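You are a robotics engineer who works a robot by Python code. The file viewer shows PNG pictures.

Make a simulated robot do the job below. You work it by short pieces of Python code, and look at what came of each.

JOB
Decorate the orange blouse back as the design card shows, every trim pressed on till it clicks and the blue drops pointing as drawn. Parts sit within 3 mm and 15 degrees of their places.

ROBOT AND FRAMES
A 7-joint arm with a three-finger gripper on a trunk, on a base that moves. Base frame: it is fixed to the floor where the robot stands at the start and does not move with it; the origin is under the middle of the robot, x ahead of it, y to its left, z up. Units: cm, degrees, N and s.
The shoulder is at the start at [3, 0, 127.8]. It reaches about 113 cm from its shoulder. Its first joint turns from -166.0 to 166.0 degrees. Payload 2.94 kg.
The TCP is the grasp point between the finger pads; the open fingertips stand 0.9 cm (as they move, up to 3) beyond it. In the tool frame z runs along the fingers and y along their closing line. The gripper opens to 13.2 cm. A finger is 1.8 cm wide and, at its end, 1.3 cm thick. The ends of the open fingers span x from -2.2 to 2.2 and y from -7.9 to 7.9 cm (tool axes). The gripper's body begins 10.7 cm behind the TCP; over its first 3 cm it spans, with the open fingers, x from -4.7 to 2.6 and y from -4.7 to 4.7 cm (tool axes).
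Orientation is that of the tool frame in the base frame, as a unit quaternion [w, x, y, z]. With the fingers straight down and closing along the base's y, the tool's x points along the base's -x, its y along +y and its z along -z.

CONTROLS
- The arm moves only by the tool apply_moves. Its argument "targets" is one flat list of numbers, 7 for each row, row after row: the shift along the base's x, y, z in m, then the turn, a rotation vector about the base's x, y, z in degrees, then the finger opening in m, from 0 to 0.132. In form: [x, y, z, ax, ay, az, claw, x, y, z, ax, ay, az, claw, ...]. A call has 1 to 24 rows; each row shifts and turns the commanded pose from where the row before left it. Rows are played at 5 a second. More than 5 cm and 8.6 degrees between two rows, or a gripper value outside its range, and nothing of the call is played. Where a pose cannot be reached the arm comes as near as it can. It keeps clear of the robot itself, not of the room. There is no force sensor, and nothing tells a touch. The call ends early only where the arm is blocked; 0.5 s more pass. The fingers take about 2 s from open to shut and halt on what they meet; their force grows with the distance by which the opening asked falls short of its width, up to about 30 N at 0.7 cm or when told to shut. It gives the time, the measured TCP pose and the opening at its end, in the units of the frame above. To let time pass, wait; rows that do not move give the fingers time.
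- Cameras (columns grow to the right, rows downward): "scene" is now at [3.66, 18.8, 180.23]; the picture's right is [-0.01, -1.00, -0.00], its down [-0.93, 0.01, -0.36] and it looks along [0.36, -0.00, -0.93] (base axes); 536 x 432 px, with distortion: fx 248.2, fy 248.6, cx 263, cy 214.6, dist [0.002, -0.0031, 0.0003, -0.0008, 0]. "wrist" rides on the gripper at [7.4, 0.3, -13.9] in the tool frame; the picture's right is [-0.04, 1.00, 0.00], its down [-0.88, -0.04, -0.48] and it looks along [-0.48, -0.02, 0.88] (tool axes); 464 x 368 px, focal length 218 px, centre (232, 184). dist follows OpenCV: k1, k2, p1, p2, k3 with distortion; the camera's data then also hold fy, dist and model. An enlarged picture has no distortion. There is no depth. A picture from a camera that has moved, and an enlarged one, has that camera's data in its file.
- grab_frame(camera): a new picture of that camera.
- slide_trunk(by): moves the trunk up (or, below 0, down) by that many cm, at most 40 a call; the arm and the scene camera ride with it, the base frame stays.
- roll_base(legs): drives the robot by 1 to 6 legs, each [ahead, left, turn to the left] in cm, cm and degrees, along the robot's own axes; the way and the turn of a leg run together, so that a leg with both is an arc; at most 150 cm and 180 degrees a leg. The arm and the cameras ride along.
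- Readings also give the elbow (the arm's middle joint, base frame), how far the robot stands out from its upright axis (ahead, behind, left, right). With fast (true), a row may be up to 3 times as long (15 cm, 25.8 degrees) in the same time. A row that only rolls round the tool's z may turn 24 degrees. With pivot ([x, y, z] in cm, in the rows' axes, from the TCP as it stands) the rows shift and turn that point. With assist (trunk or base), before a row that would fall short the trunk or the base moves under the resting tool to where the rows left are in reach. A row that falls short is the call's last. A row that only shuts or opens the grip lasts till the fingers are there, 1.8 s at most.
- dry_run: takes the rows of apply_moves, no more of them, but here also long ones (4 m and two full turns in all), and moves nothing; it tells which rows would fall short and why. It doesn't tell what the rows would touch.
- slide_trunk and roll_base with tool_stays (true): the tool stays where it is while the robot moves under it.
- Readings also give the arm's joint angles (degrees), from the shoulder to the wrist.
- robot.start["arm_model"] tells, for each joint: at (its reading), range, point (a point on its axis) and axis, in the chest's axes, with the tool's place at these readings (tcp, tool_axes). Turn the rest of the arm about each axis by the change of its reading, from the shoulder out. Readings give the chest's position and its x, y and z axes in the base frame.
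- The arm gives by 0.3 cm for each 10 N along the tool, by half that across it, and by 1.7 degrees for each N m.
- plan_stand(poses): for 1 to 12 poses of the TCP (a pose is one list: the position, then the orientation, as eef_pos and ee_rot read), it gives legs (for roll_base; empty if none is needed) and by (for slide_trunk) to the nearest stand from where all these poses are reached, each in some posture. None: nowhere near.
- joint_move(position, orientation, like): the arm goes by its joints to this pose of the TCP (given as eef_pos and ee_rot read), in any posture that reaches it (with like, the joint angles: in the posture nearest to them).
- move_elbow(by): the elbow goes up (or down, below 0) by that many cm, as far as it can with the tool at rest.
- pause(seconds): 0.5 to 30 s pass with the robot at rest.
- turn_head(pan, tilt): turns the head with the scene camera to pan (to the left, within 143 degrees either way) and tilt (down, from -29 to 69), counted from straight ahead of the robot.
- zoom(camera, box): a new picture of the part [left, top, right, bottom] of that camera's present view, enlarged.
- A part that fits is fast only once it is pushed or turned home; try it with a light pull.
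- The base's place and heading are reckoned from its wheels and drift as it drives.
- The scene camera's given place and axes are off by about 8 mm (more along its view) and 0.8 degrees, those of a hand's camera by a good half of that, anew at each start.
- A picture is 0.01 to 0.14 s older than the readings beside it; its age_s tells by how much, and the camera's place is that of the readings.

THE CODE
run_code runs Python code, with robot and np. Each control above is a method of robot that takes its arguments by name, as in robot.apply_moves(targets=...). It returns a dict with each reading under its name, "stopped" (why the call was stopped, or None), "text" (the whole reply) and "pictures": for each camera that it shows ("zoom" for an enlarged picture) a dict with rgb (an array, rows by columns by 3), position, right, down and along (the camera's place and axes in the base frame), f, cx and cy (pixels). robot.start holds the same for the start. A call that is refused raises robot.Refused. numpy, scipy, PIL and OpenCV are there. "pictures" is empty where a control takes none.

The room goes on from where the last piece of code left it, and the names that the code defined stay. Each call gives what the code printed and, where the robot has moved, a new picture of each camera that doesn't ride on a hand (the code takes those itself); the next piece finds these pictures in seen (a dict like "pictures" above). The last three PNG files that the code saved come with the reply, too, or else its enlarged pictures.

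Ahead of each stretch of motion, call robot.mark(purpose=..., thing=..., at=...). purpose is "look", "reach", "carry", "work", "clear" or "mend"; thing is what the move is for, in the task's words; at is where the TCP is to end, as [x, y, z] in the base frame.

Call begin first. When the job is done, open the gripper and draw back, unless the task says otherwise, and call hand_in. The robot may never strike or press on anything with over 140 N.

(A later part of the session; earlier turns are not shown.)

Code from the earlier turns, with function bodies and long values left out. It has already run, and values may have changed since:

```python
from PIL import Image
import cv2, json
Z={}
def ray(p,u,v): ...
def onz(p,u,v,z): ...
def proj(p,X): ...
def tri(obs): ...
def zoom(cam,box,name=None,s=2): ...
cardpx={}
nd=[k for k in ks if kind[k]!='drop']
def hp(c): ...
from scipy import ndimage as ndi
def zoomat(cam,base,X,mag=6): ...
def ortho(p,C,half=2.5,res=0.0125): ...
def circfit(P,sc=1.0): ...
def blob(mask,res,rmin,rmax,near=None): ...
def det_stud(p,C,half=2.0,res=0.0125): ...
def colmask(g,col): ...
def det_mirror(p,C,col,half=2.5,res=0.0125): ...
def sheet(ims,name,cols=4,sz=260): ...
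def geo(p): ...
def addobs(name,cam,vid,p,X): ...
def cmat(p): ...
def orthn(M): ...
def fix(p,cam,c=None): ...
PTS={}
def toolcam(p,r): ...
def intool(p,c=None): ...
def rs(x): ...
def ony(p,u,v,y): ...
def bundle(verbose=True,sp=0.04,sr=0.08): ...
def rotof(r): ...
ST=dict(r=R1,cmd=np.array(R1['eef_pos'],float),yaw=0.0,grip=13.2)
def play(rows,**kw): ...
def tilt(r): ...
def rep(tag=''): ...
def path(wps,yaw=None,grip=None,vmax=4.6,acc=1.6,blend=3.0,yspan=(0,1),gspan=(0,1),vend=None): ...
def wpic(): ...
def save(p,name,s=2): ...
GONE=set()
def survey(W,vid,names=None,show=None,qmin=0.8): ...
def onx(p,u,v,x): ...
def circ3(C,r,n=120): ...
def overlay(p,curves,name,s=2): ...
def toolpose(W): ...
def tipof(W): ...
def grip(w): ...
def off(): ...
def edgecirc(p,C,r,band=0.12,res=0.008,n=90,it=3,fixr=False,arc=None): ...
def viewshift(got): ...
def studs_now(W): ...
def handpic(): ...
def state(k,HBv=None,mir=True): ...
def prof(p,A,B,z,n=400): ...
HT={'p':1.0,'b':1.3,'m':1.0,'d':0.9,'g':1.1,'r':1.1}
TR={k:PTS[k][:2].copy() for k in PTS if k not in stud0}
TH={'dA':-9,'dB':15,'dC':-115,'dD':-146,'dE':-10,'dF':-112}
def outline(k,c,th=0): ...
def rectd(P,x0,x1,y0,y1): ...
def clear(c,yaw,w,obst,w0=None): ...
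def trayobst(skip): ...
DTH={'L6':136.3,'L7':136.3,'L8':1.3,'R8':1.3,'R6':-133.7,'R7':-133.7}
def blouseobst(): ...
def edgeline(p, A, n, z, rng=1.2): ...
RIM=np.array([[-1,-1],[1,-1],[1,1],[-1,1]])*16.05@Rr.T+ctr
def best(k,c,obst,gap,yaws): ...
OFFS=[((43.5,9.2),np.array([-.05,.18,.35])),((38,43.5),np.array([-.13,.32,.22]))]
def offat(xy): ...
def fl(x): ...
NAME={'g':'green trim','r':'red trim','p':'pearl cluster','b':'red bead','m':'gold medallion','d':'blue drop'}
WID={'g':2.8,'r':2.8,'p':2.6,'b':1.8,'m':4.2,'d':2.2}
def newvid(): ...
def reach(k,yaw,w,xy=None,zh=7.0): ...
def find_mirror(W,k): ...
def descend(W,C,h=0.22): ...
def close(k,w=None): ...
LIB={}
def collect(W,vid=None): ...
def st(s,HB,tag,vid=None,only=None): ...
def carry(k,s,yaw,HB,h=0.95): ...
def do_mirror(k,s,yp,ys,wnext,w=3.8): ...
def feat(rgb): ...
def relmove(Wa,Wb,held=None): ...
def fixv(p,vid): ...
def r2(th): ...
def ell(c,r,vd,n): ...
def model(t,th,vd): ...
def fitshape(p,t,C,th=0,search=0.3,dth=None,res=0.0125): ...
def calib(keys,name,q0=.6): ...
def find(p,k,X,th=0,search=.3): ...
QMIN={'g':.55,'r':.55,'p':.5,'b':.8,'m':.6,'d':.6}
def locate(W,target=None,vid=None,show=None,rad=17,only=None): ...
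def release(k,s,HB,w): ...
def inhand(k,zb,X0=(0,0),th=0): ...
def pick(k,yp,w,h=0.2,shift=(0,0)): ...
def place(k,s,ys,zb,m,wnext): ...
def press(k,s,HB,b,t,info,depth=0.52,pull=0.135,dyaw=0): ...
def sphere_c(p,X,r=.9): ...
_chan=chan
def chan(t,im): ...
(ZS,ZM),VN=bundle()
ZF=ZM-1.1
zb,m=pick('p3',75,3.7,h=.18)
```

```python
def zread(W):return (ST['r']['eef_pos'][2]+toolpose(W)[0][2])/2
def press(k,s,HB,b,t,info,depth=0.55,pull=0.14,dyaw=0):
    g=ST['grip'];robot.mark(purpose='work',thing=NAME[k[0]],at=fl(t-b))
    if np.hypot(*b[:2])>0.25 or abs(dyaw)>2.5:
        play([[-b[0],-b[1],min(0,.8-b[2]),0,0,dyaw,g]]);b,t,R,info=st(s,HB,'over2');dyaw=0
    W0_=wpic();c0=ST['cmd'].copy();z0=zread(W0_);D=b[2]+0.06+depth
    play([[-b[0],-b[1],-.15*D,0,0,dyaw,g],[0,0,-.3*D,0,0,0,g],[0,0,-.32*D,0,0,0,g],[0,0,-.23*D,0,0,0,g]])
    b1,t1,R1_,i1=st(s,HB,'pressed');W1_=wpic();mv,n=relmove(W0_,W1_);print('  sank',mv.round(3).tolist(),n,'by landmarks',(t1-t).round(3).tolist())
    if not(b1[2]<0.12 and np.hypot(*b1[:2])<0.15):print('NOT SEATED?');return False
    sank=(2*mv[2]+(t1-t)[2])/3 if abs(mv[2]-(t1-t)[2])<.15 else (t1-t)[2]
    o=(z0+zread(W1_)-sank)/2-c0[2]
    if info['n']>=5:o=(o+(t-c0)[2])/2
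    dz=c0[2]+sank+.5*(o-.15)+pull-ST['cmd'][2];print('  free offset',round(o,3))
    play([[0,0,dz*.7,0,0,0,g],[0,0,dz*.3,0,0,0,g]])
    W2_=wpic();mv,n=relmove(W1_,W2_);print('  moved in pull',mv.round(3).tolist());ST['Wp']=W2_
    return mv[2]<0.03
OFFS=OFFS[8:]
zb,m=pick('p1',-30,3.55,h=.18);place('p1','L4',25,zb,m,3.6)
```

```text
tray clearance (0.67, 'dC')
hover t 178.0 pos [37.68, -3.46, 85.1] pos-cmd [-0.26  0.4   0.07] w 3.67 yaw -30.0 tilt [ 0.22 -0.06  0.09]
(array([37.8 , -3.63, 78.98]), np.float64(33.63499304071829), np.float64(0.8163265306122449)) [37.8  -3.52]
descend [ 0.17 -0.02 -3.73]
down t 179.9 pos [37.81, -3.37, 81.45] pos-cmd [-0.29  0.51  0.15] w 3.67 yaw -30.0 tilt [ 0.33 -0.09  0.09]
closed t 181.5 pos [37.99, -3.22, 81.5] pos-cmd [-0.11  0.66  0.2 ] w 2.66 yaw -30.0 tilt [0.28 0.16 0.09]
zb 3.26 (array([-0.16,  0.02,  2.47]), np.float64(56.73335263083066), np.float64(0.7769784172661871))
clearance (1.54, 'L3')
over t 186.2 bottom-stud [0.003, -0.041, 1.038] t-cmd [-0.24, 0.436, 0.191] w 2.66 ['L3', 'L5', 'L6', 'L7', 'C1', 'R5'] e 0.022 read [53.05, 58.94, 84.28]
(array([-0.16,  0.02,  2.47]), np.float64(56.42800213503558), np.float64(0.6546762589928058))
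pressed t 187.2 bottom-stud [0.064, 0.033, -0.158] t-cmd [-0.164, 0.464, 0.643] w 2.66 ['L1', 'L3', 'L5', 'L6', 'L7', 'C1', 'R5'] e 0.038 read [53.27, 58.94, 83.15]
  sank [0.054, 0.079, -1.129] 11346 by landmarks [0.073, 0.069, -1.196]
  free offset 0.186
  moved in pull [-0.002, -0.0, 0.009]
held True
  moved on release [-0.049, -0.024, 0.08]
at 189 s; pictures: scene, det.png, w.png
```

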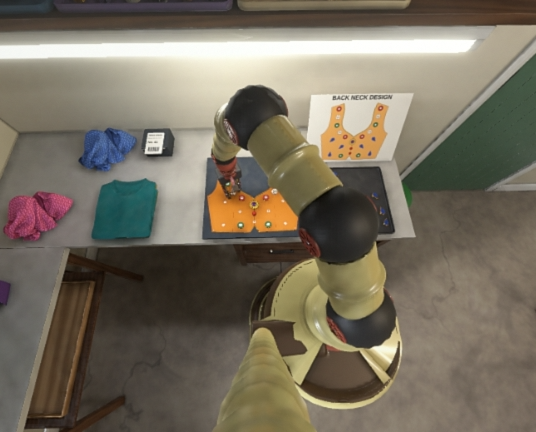

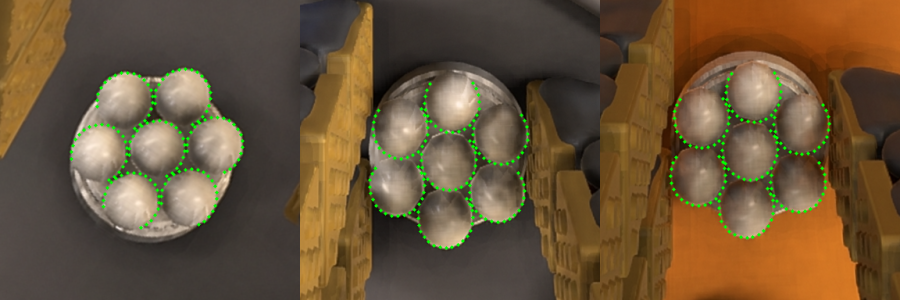

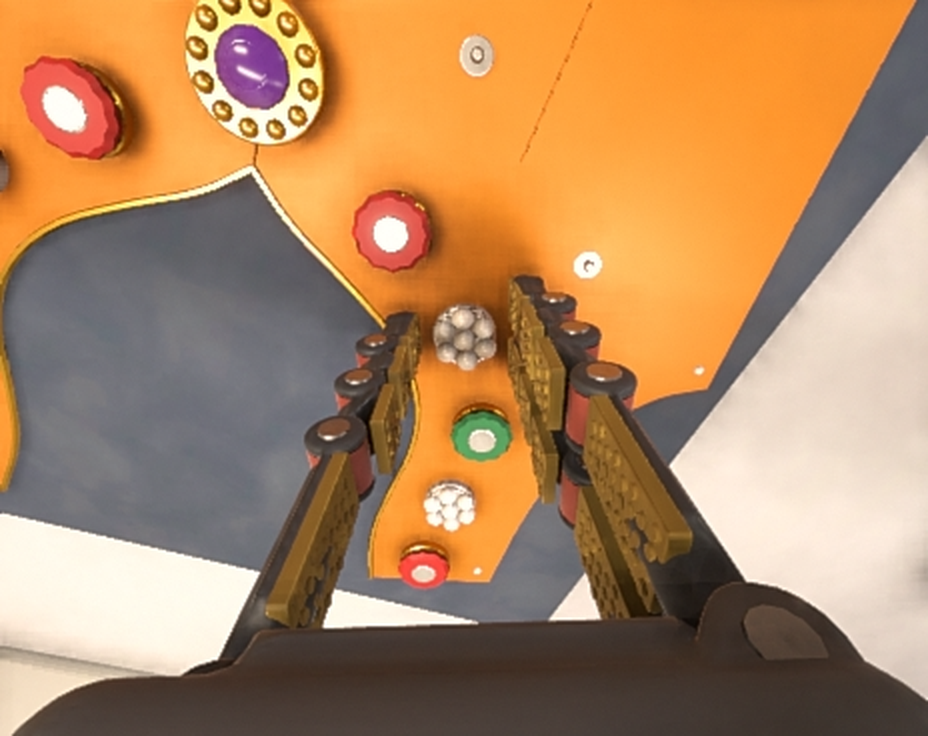

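```python
def plan_pick(k,yaws,w,sx=(0,),margin=True):
    wd={'b':1.8,'d':2.2}[k[0]];ob=trayobst(k);out=[]
    for y in yaws:
        for dx in sx:
            for dy in np.arange(-.4,.41,.05):
                own=(w-wd)/2-abs(dy);c=clear(TR[k]+r2(y)@[dx,dy],y,w,ob)
                out.append((round(min(own,c[0]),2),int(y),float(dx),round(float(dy),2),round(own,2),c))
    return sorted(out,key=lambda o:(-o[0],-o[5][0]))[:3]
for w in(2.4,2.5,2.6):print(w,plan_pick('b1',range(-40,11,5),w))
```

```text
2.4 [(np.float64(0.3), -30, 0.0, -0.0, np.float64(0.3), (0.34, 'rim')), (np.float64(0.3), -25, 0.0, -0.0, np.float64(0.3), (0.34, 'dC')), (0.26, -5, 0.0, -0.0, np.float64(0.3), (0.26, 'dC'))]
2.5 [(0.32, -30, 0.0, -0.0, np.float64(0.35), (0.32, 'rim')), (0.32, -25, 0.0, -0.0, np.float64(0.35), (0.32, 'dC')), (np.float64(0.3), -30, 0.0, 0.05, np.float64(0.3), (0.34, 'rim'))]
2.6 [(0.32, -30, 0.0, 0.05, np.float64(0.35), (0.32, 'rim')), (0.32, -25, 0.0, 0.05, np.float64(0.35), (0.32, 'dC')), (np.float64(0.3), -30, 0.0, 0.1, np.float64(0.3), (0.34, 'rim'))]
at 189 s; pictures: none, as the robot has not moved
```

```python
def footprint(W,c,yaw,w,name,z=0.9):
    X=np.array([c[0],c[1],ZF+z]);p=fix(zoomat('wrist',W,X,3),'wrist');im,f=ortho(p,X,4.5,0.01);im=np.clip(255*(im/255.)**.65,0,255).astype('u1')
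    def px(P):return np.stack([(X[1]+4.5-P[:,1])/.01,(X[0]+4.5-P[:,0])/.01],1).astype(np.int32)
    for x0,x1,y0,y1 in((-2.2,2.2,w/2,w/2+1.3),(-.9,.9,-w/2-1.3,-w/2)):
        cv2.polylines(im,[px(np.array([[x0,y0],[x1,y0],[x1,y1],[x0,y1]])@r2(yaw).T+X[:2])],True,(0,255,0),1)
    cv2.polylines(im,[px(RIM)],True,(0,255,255),1)
    Image.fromarray(im).save(name+'.png')
def hover(k,yp,w,shift=(0,0),zh=7.0):
    sh=r2(yp)@np.array(shift,float);W=reach(k,yp,w,TR[k]+sh,zh)
    X=np.array([*TR[k],ZF+HT[k[0]]]);e=find(fix(zoomat('wrist',W,X,4),'wrist'),k,X,TH.get(k,0),.45);print(e[:3],TR[k])
    footprint(W,e[0][:2]+sh,yp,w,'fp');return W,e,sh
W,e,sh=hover('b1',-28,2.5,zh=6.2)
```

```text
hover t 192.8 pos [36.78, 6.16, 84.33] pos-cmd [-0.17  0.28  0.07] w 2.51 yaw -28.0 tilt [ 0.36  0.03 -0.35]
(array([36.89,  6.35, 79.59]), np.float64(0.0), np.float64(1.0)) [36.81  6.24]
at 193 s; pictures: scene, fp.png
```

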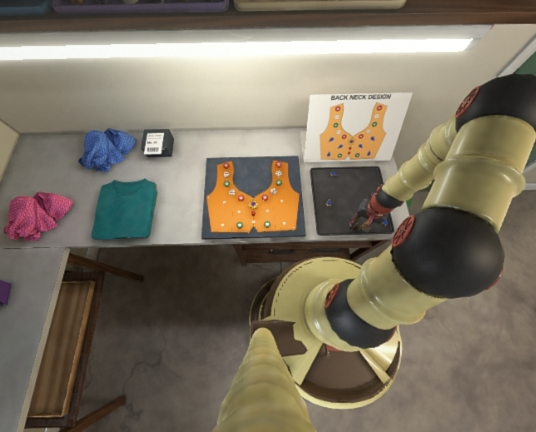

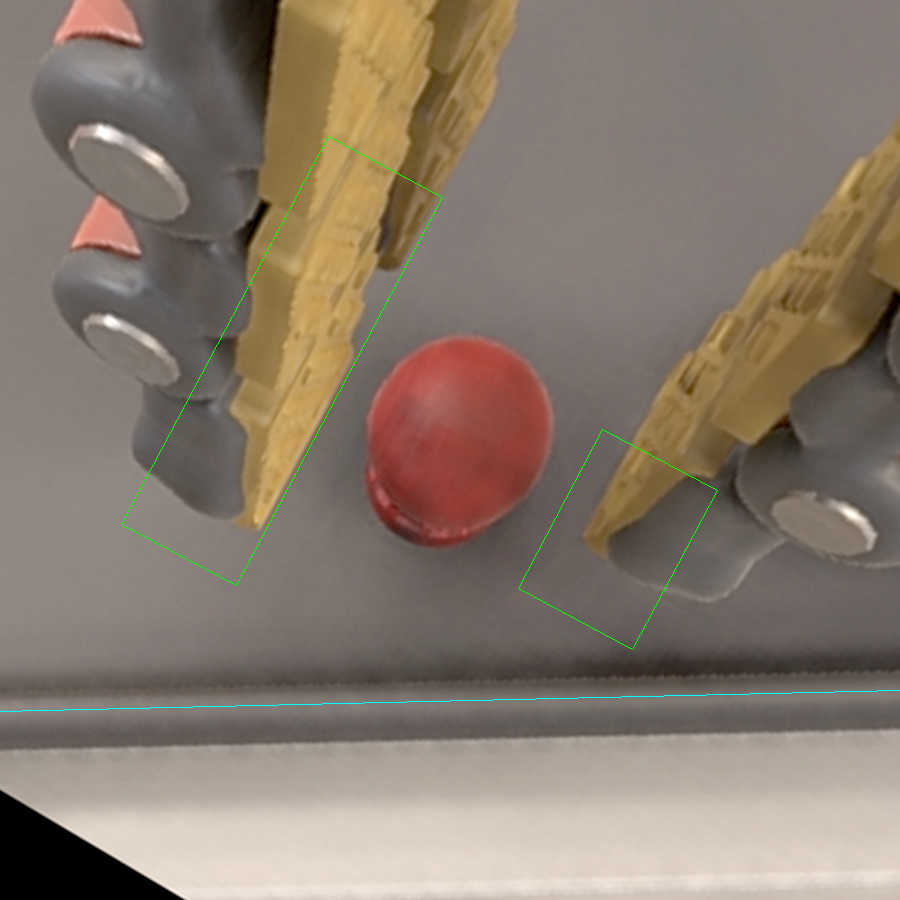

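```python
def descend(W,C,h=0.22):
    d=np.array([C[0],C[1],ZF+h])-tipof(W);c=ST['cmd'];print('descend',d)
    play(path([c+[d[0],d[1],-min(1.2,-d[2]*.35)],c+d],acc=0.8,blend=0.6));rep('down');W=wpic();return W
def finish_pick(k,W,C,h):
    W=descend(W,C,h);tz=zread(W)-3-ZF;print('tips above floor',round(tz,2));save(zoom('wrist',[172,118,293,214]),'a')
    assert tz<h+.25
    zb=close(k);m=inhand(k,zb,th=(ST['yaw']+180-TH[k]) if k[0]=='d' else 0);print('zb',round(zb,3),m[:3]);ST['ims']=[e[3],m[3]];sheet(ST['ims'],'det',3,300)
    save(zoom('wrist',[172,118,293,214]),'b');return zb,m
zb,m=finish_pick('b1',W,e[0]+[.03,.03,0],.42)
```

```text
descend [ 0.2   0.09 -2.68]
down t 194.7 pos [36.94, 6.52, 81.74] pos-cmd [-0.21  0.55  0.16] w 2.51 yaw -28.0 tilt [ 0.36  0.03 -0.35]
tips above floor 0.54
closed t 195.9 pos [36.94, 6.55, 81.78] pos-cmd [-0.21  0.58  0.2 ] w 1.68 yaw -28.0 tilt [ 0.28  0.17 -0.24]
zb 3.564 (array([-0.15,  0.02,  2.16]), np.float64(2.9010781452706114e-19), np.float64(0.8412698412698413))
at 196 s; pictures: scene, a.png, det.png, b.png
```

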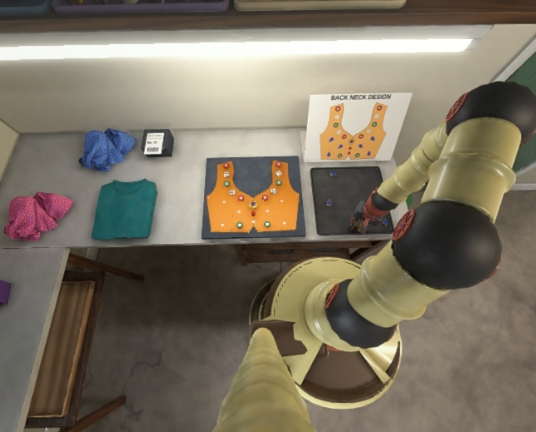

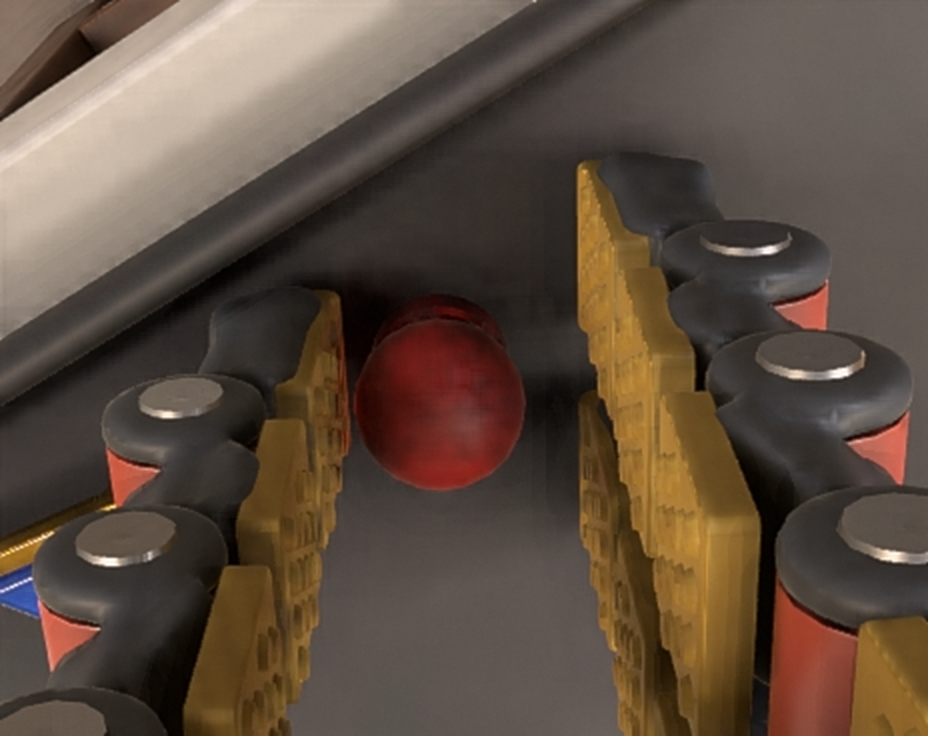

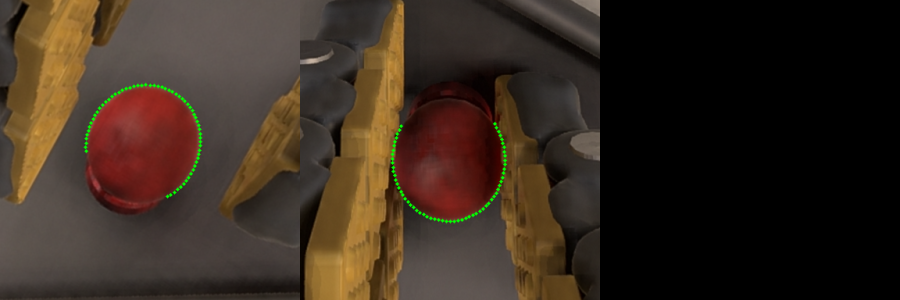

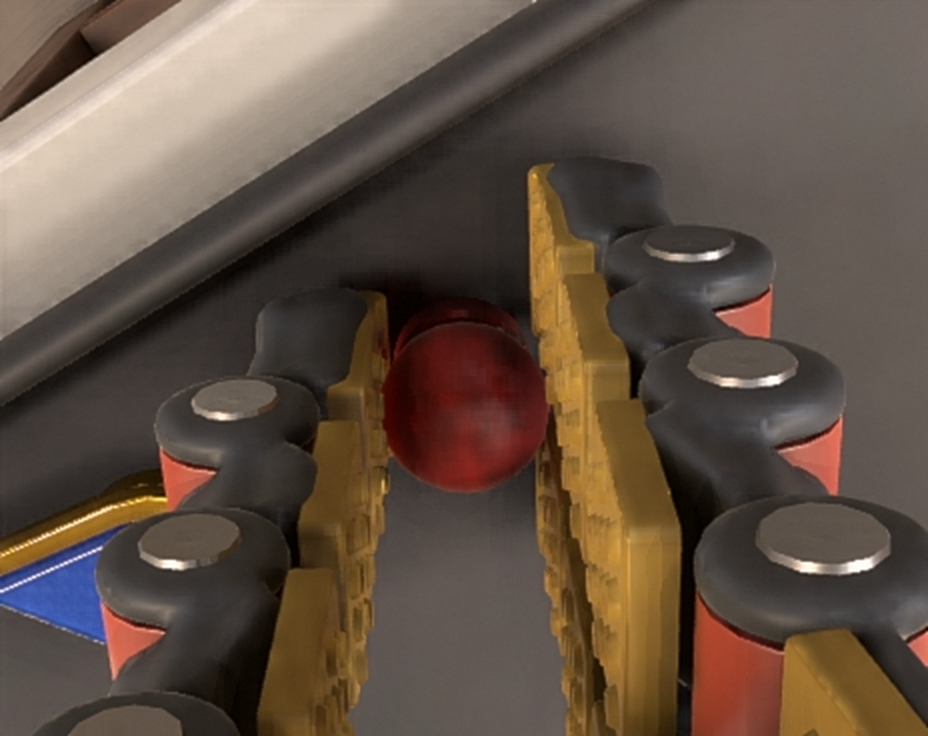

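```python
place('b1','C3',18,zb,m,2.7)
```

```text
clearance (1.17, 'C2')
over t 199.7 bottom-stud [-0.175, -0.004, 0.945] t-cmd [-0.17, 0.564, 0.115] w 1.68 ['L5', 'L8', 'L9', 'R5', 'R6', 'R7', 'R8', 'R9'] e 0.01 read [39.13, 49.36, 84.49]
(array([-0.16,  0.02,  2.16]), np.float64(2.901078145270608e-19), np.float64(0.8888888888888888))
pressed t 200.7 bottom-stud [0.043, 0.02, -0.138] t-cmd [-0.129, 0.577, 0.587] w 1.68 ['L5', 'L8', 'L9', 'R5', 'R6', 'R7', 'R8', 'R9'] e 0.049 read [39.35, 49.33, 83.41]
  sank [0.213, 0.02, -1.074] 16516 by landmarks [0.213, 0.016, -1.082]
  free offset 0.106
  moved in pull [0.0, -0.002, 0.001]
held True
  moved on release [-0.009, -0.013, 0.033]
at 202 s; pictures: scene, det.png, w.png
```

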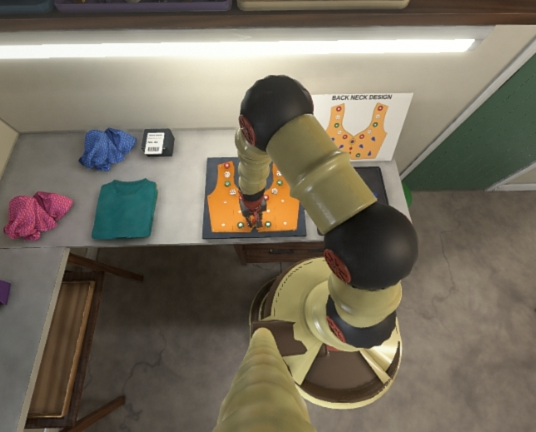

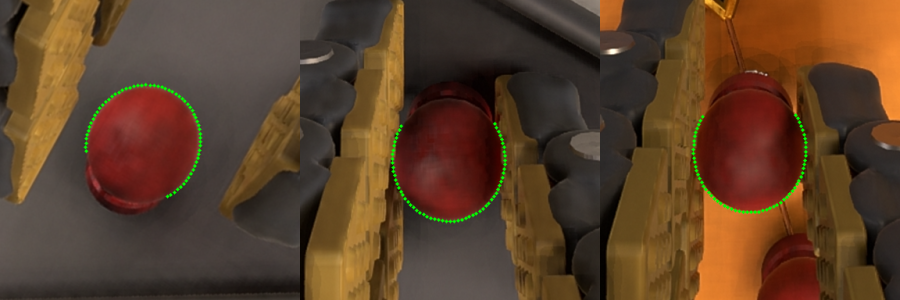

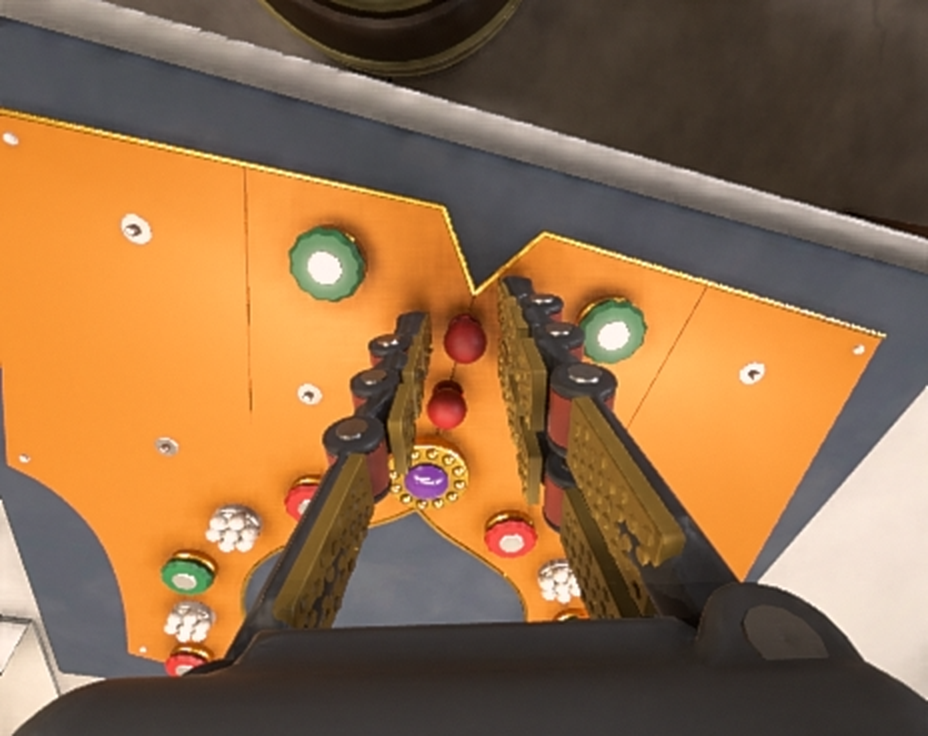

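```python
# card, rectified into the blouse's plane by the round trims
cim=Z['card2']['rgb']
H2,_=cv2.findHomography(np.array([cardpx[k] for k in nd],float)/2,np.array([PTS[k][:2] for k in nd]))
res=0.02;Hi=np.linalg.inv(H2);ims=[]
for s in DTH:
    C=PTS[s];a=3.6-(np.arange(360)+.5)*res
    G=np.stack([C[0]+a[:,None]+0*a[None],C[1]+a[None]+0*a[:,None],np.ones((360,360))],-1)@Hi.T;uv=G[...,:2]/G[...,2:]-.5
    im=cv2.remap(cim,uv[...,0].astype('f4'),uv[...,1].astype('f4'),cv2.INTER_CUBIC);mk=im[...,2].astype(int)>im[...,0].astype(int)-30
    lab,n=ndi.label(mk);mk=lab==lab[180,180];P=np.stack(np.nonzero(mk),1);P=3.6-(P+.5)*res
    w_,V=np.linalg.eigh(np.cov(P.T));d=V[:,1]*np.sign(V[:,1]@P.mean(0));u=P@d;v=P@[-d[1],d[0]]
    print(s,round(np.degrees(np.arctan2(d[1],d[0])),1),'back',u.min().round(2),'tip',u.max().round(2),'side',v.min().round(2),v.max().round(2));ims.append(im)
ims2=[]
for k,i in(('dE',3),('dE',4),('dD',0),('dD',1),('dB',0),('dF',3)):
    v,p=LIB[k][i];p=fixv(p,v);p['rgb']=np.clip(255*(p['rgb']/255.)**.55,0,255).astype('u1');X=np.array([*TR[k],ZF+.03]);im,f=ortho(p,X,3.6,.02)
    cv2.circle(im,(180,180),55,(0,255,0),1);ims2.append(im)
sheet(ims,'c1',3,360);sheet(ims2,'c2',3,360)
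```

```text
L6 135.4 back -1.09 tip 2.41 side -1.06 1.13
L7 135.6 back -1.09 tip 2.4 side -1.06 1.12
L8 1.9 back -1.12 tip 2.41 side -1.13 1.07
R8 1.1 back -1.11 tip 2.43 side -1.07 1.11
R6 -132.5 back -1.08 tip 2.43 side -1.12 1.08
R7 -132.9 back -1.08 tip 2.43 side -1.09 1.09
at 202 s; pictures: c1.png, c2.png
```

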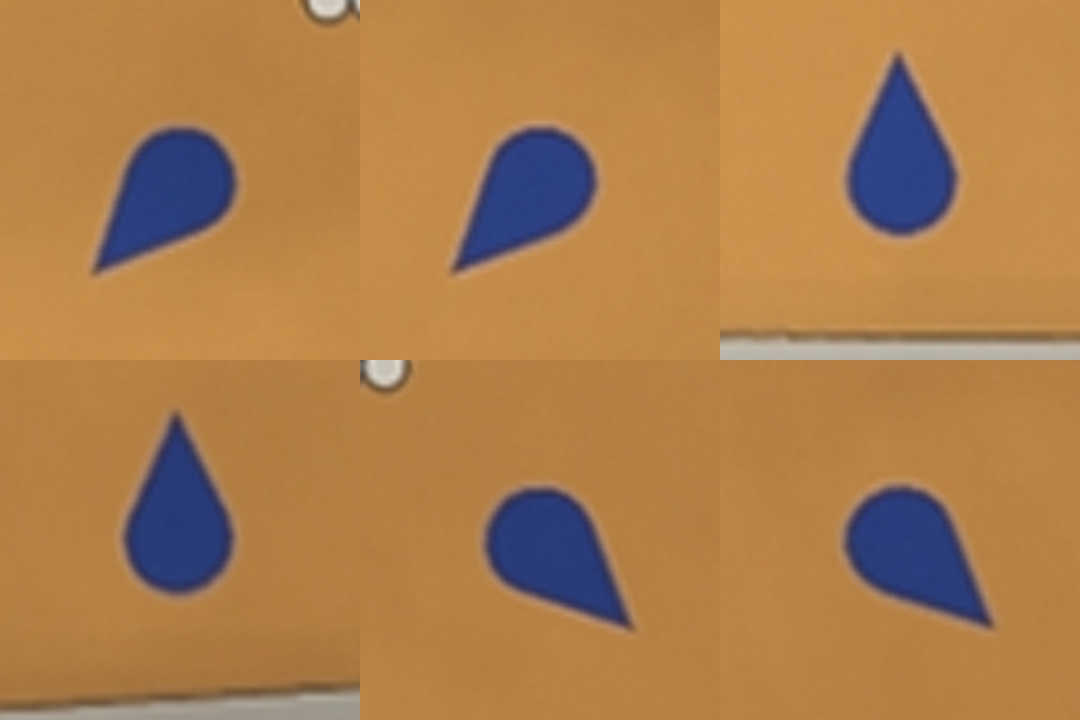

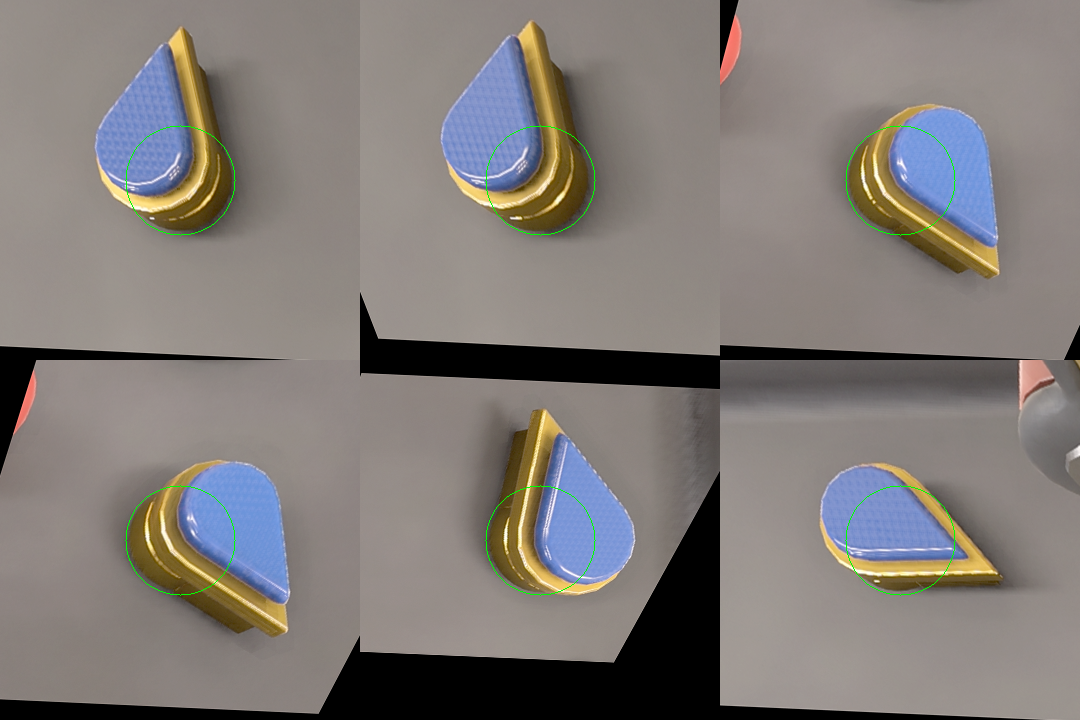

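```python
g0=set(GONE)
for k in('dE','dD','dF','dB','dA','dC'):
    ys=[int(round((TH[k]+b_+d+180)%360-180)) for b_ in(0,180) for d in(-15,-10,-5,0,5,10,15)]
    print(k,round(TH[k]),[(float(o[0]),*o[1:4],o[5]) for o in plan_pick(k,ys,2.7,sx=(-.25,0,.25))])
def descend(W,C,h=0.22):
    d=np.array([C[0],C[1],ZF+h])-tipof(W);c=ST['cmd']
    o=(toolpose(W)[0]+np.array(ST['r']['eef_pos']))/2-c;d+=.45*(o-OM);print('descend',d,'offset here',o)
    play(path([c+[d[0],d[1],-min(1.2,-d[2]*.35)],c+d],acc=0.8,blend=0.6));rep('down');W=wpic();return W
OM=np.array([-.2,.52,.16])
def drop_yaw(s,m):return (DTH[s]-180+m[1]+180)%360-180
W,e,sh=hover('dE',-12,3.2,zh=6.4);TH['dE']=e[1]
zb,m=finish_pick('dE',W,e[0],.2);print(drop_yaw('L8',m))
```

```text
dE -12 [(0.25, 153, -0.25, -0.0, (3.58, 'rim')), (0.25, -177, 0.25, -0.0, (3.55, 'rim')), (0.25, 178, -0.25, -0.0, (3.54, 'rim'))]
dD -148 [(0.25, 47, 0.25, -0.0, (2.79, 'rim')), (0.25, 42, 0.25, -0.0, (2.68, 'rim')), (0.25, 47, 0.0, -0.0, (2.61, 'rim'))]
dF -115 [(0.25, 50, -0.25, -0.0, (0.35, 'rim')), (0.25, 55, -0.25, -0.0, (0.25, 'rim')), (0.2, 50, -0.25, 0.05, (0.39, 'rim'))]
dB 13 [(0.25, 28, 0.25, -0.0, (0.45, 'rim')), (0.25, 3, 0.25, -0.0, (0.44, 'rim')), (0.25, 3, 0.0, -0.0, (0.43, 'rim'))]
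dA -17 [(0.2, -32, -0.25, 0.05, (0.24, 'rim')), (0.2, -32, -0.25, -0.0, (0.2, 'rim')), (0.18, -27, -0.25, 0.05, (0.18, 'rim'))]
dC -121 [(0.25, -136, -0.25, -0.0, (0.51, 'rim')), (0.25, -131, -0.25, -0.0, (0.38, 'rim')), (0.25, -136, 0.0, -0.0, (0.32, 'rim'))]
hover t 205.6 pos [47.94, 15.96, 84.59] pos-cmd [-0.37  0.53  0.12] w 3.23 yaw -12.0 tilt [ 0.    0.   -0.17]
(array([48.38, 15.98, 79.22]), np.float64(-12.95593220585862), np.float64(1.0)) [48.27 15.9 ]
descend [ 0.23 -0.02 -3.14] offset here [-0.28  0.56  0.07]
down t 206.9 pos [48.32, 16.01, 81.37] pos-cmd [-0.21  0.6   0.04] w 3.23 yaw -12.0 tilt [ 0.    0.   -0.17]
tips above floor 0.16
closed t 208.3 pos [48.27, 16.0, 81.41] pos-cmd [-0.26  0.59  0.08] w 2.17 yaw -12.0 tilt [ 0.14  0.22 -0.17]
zb 3.214 (array([-0.03,  0.06,  2.18]), np.float64(182.42936840027582), np.float64(0.9361702127659575))
3.729368400275831
at 208 s; pictures: scene, a.png, det.png, b.png
```

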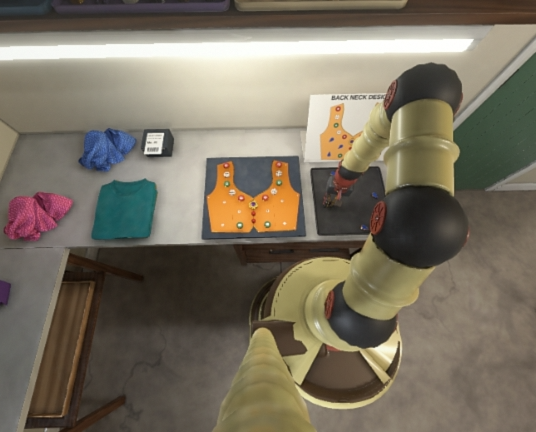

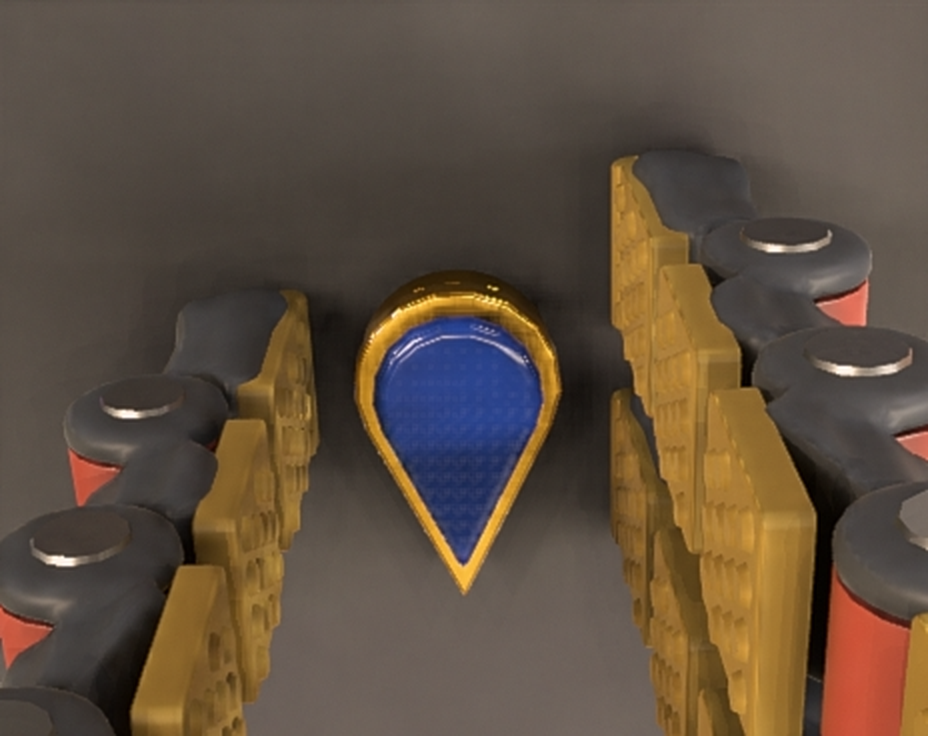

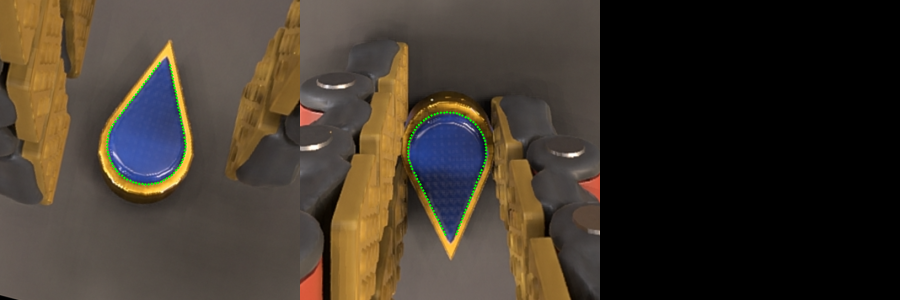

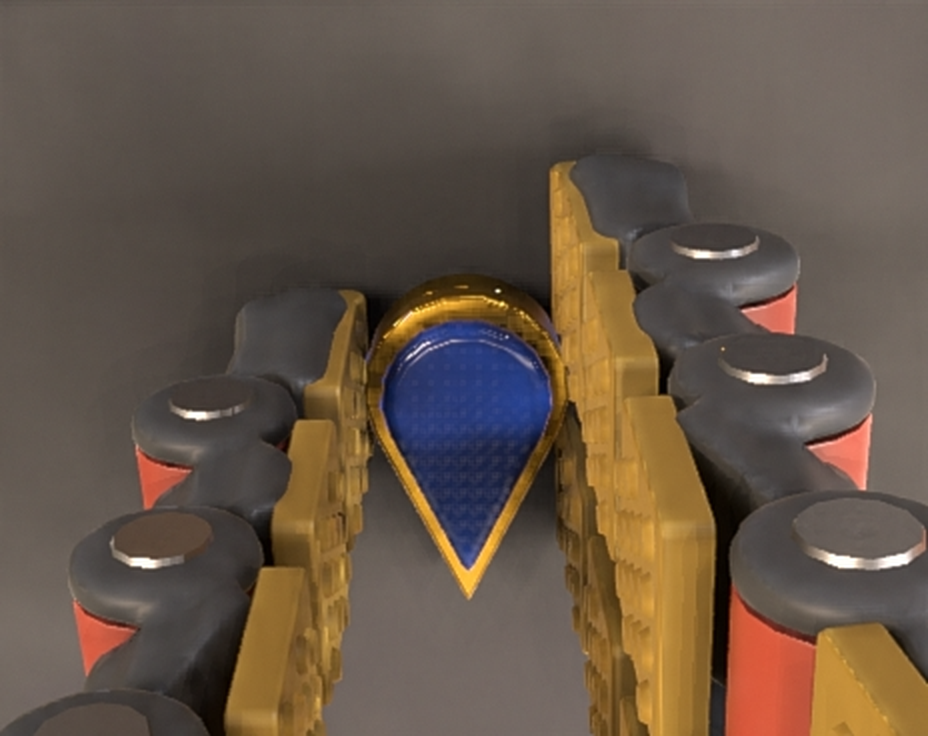

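```python
def place_drop(k,s,zb,m,wnext,yaw=None):
    ys=drop_yaw(s,m) if yaw is None else yaw
    HB=m[0]+[0,0,HT['d']];b,t,R,info=carry(k,s,ys,HB)
    m2=inhand(k,zb,m[0][:2],m[1]);print(m2[:3]);ST['ims'].append(m2[3]);sheet(ST['ims'],'det',3,300);ST['HB']=HB;ST['over']=(b,t,R,info)
    assert np.linalg.norm(m2[0]-m[0])<.09 and info['n']>=2
    HB=(m[0]+m2[0])/2+[0,0,HT['d']];b=t+R@HB-PTS[s];ST['HB']=HB
    d=R@np.array([np.cos(np.radians(m2[1])),np.sin(np.radians(m2[1])),0]);err=(DTH[s]-np.degrees(np.arctan2(d[1],d[0]))+180)%360-180;print('direction error',round(err,1));assert abs(err)<8
    ok=press(k,s,HB,b,t,info,dyaw=err if abs(err)>2.5 else 0);print('held',ok)
    if ok:release(k,s,HB,wnext)
    save(wpic(),'w');return ok
place_drop('dE','L8',zb,m,3.2)
```

```text
clearance (2.88, 'L9')
over t 211.8 bottom-stud [-0.071, 0.134, 0.932] t-cmd [-0.124, 0.546, 0.081] w 2.17 ['L6', 'L7', 'L9'] e 0.013 read [38.07, 62.8, 84.2]
(array([-0.05,  0.05,  2.18]), np.float64(181.84998939845312), np.float64(1.0))
direction error -0.6
pressed t 212.9 bottom-stud [-0.008, 0.018, -0.052] t-cmd [-0.133, 0.562, 0.638] w 2.17 ['L6', 'L7', 'L9'] e 0.01 read [38.23, 62.49, 83.14]
  sank [0.061, -0.1, -0.971] 5073 by landmarks [0.054, -0.113, -0.985]
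  free offset 0.116
  moved in pull [0.001, -0.002, -0.002]
held True
  moved on release [-0.038, -0.12, 0.149]
at 215 s; pictures: scene, det.png, w.png
```

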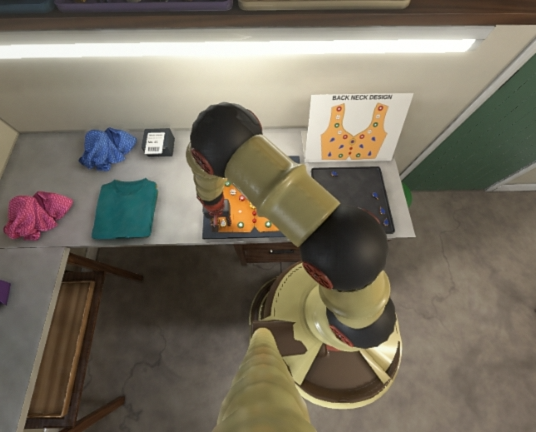

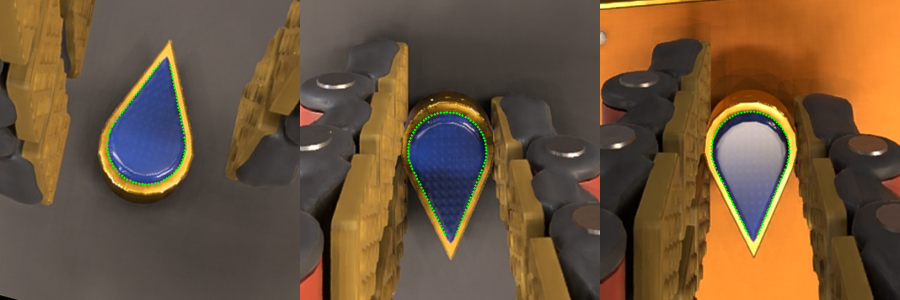

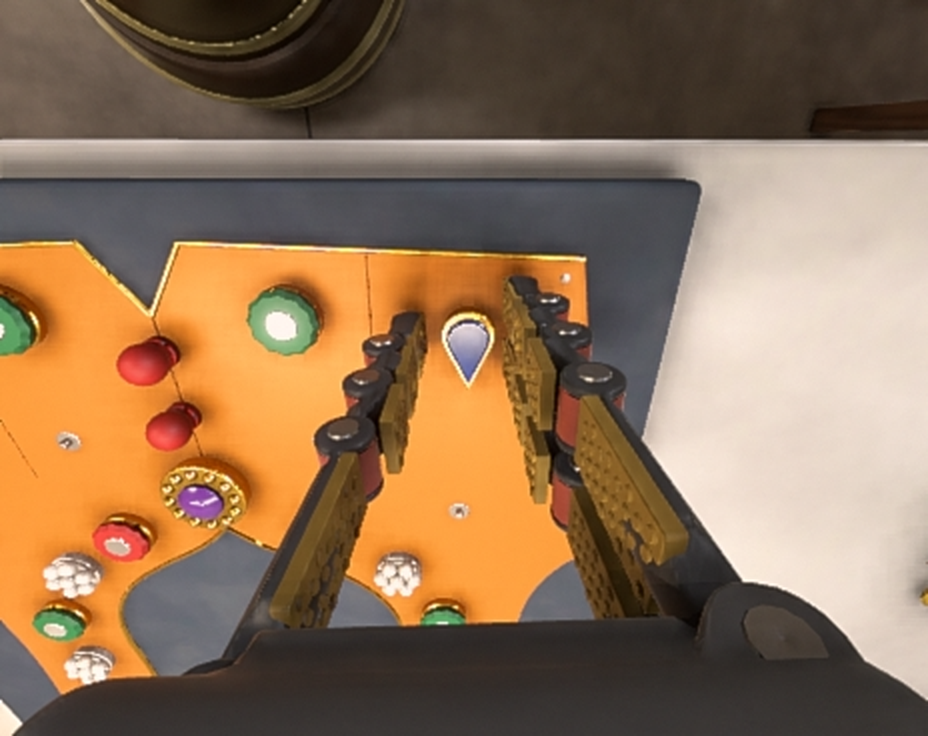

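```python
print(clear(TR['dA']+r2(-35)@[-.15,.15],-35,2.9,trayobst('dA')))
W,e,sh=hover('dA',-35,2.9,shift=(-.15,.15),zh=5.2);TH['dA']=e[1]
```

```text
(0.24, 'rim')
hover t 219.9 pos [39.16, -7.03, 83.51] pos-cmd [-0.21  0.5   0.2 ] w 2.86 yaw -35.0 tilt [0.25 0.04 0.2 ]
(array([39.09, -7.41, 79.22]), np.float64(-15.592950792615698), np.float64(0.9042553191489362)) [39.13 -7.42]
at 220 s; pictures: scene, fp.png
```

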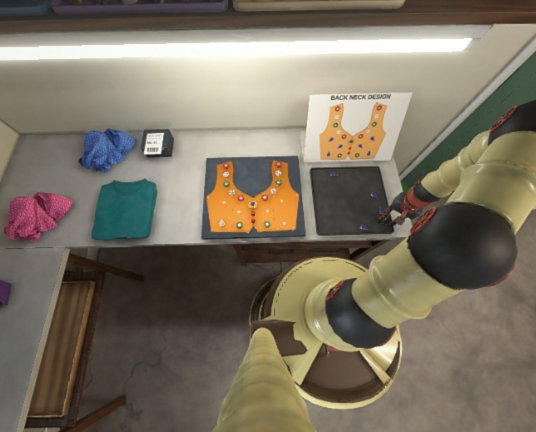

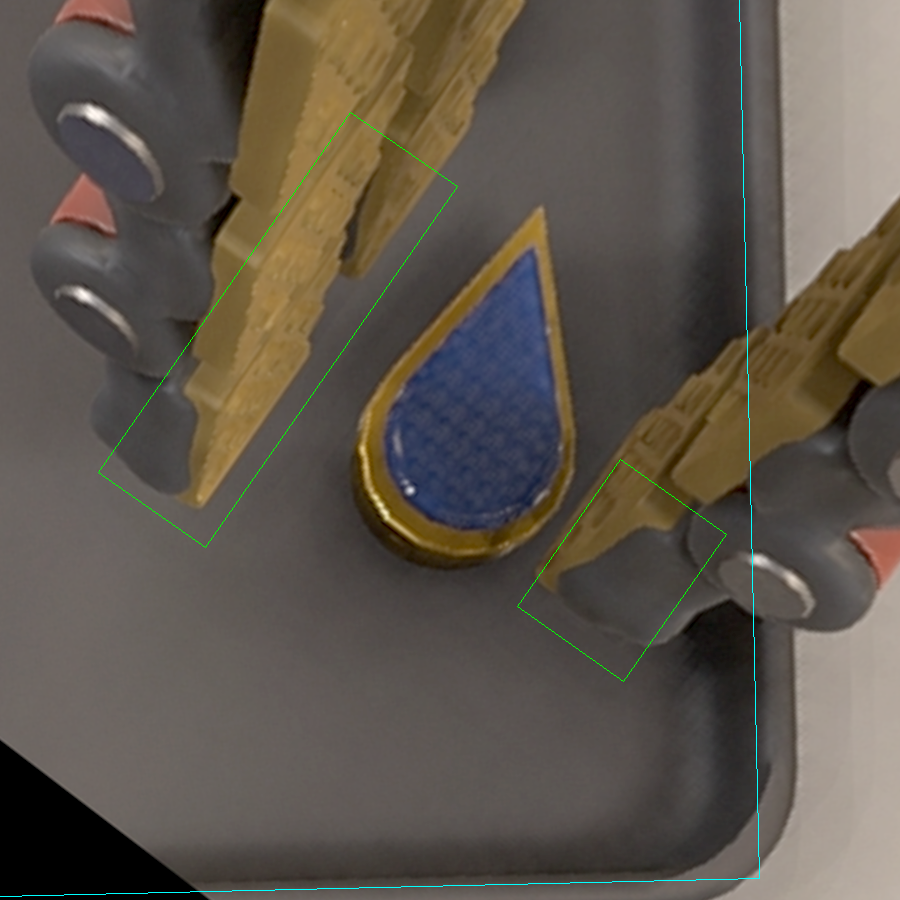

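```python
OM=np.array([-.2,.54,.15])
zb,m=finish_pick('dA',W,e[0]+np.r_[sh,0],.28);print(drop_yaw('R8',m))
```

```text
descend [-0.03 -0.21 -1.87] offset here [-0.26  0.51  0.1 ]
down t 220.9 pos [39.22, -7.12, 81.51] pos-cmd [-0.12  0.62  0.07] w 2.86 yaw -35.0 tilt [0.25 0.04 0.2 ]
tips above floor 0.35
closed t 222.4 pos [39.17, -7.19, 81.57] pos-cmd [-0.17  0.55  0.13] w 2.17 yaw -35.0 tilt [0.29 0.15 0.09]
zb 3.342 (array([-0.24,  0.01,  2.31]), np.float64(162.66569258336935), np.float64(0.8829787234042553))
-16.03430741663064
at 222 s; pictures: scene, a.png, det.png, b.png
```

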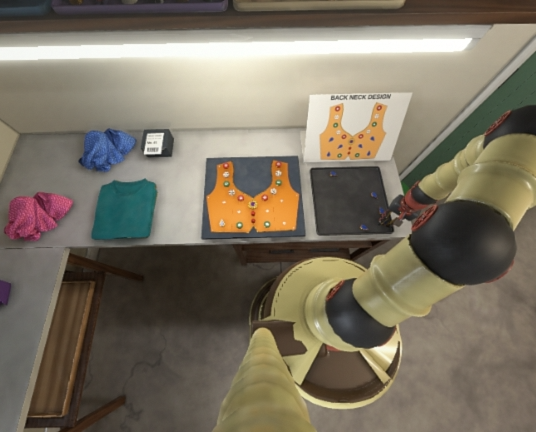

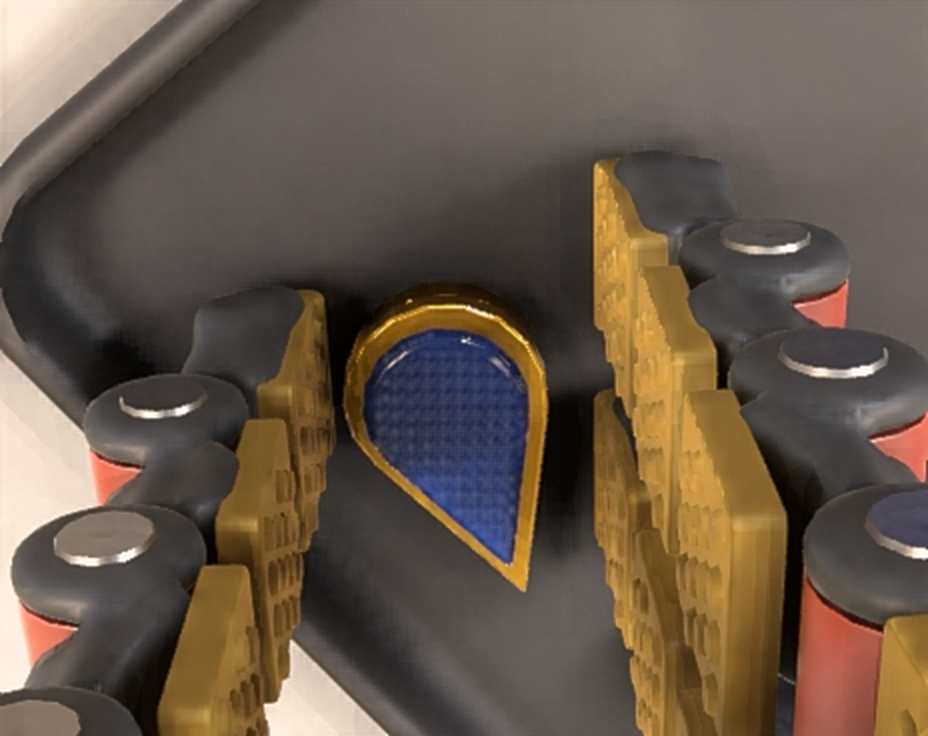

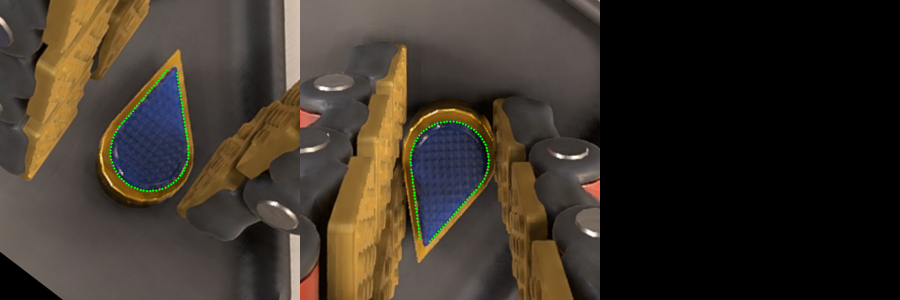

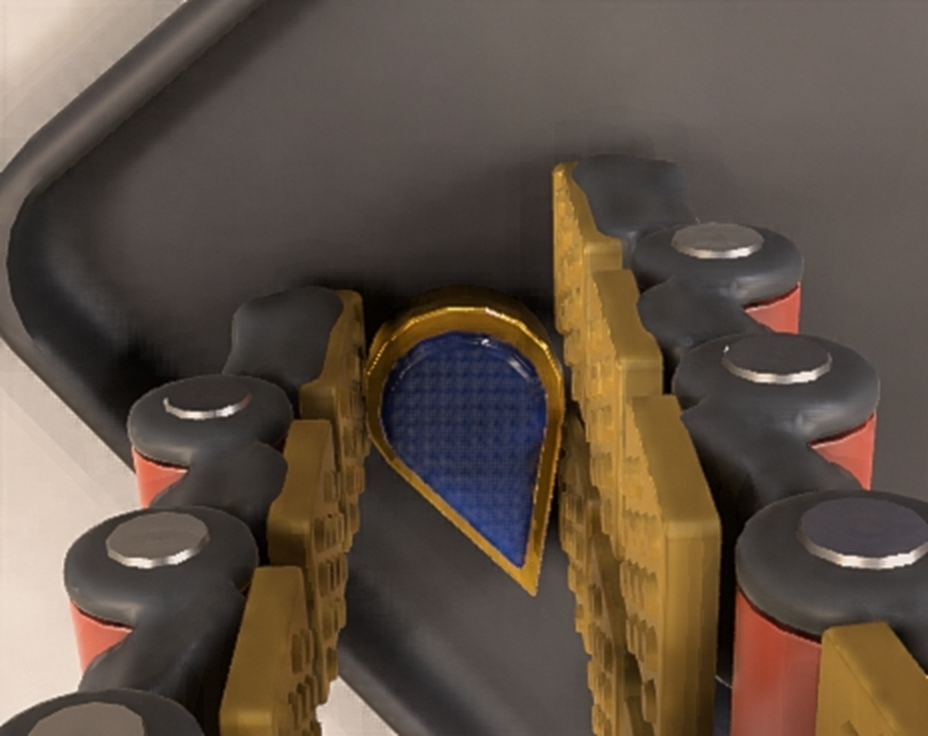

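```python
place_drop('dA','R8',zb,m,2.9)
```

```text
clearance (2.49, 'R9')
over t 226.3 bottom-stud [0.086, 0.162, 0.858] t-cmd [-0.025, 0.647, 0.037] w 2.17 ['R5', 'R7', 'R9'] e 0.009 read [38.65, 36.38, 84.28]
(array([-0.21,  0.01,  2.31]), np.float64(164.61952382454703), np.float64(0.9893617021276596))
direction error 2.1
pressed t 227.3 bottom-stud [0.012, -0.001, -0.056] t-cmd [-0.018, 0.645, 0.591] w 2.17 ['R5', 'R7', 'R9'] e 0.015 read [38.62, 36.13, 83.25]
  sank [-0.041, -0.143, -0.983] 7007 by landmarks [-0.066, -0.169, -0.914]
  free offset 0.081
  moved in pull [-0.074, -0.03, 0.188]
held False
at 228 s; pictures: scene, det.png, w.png
```

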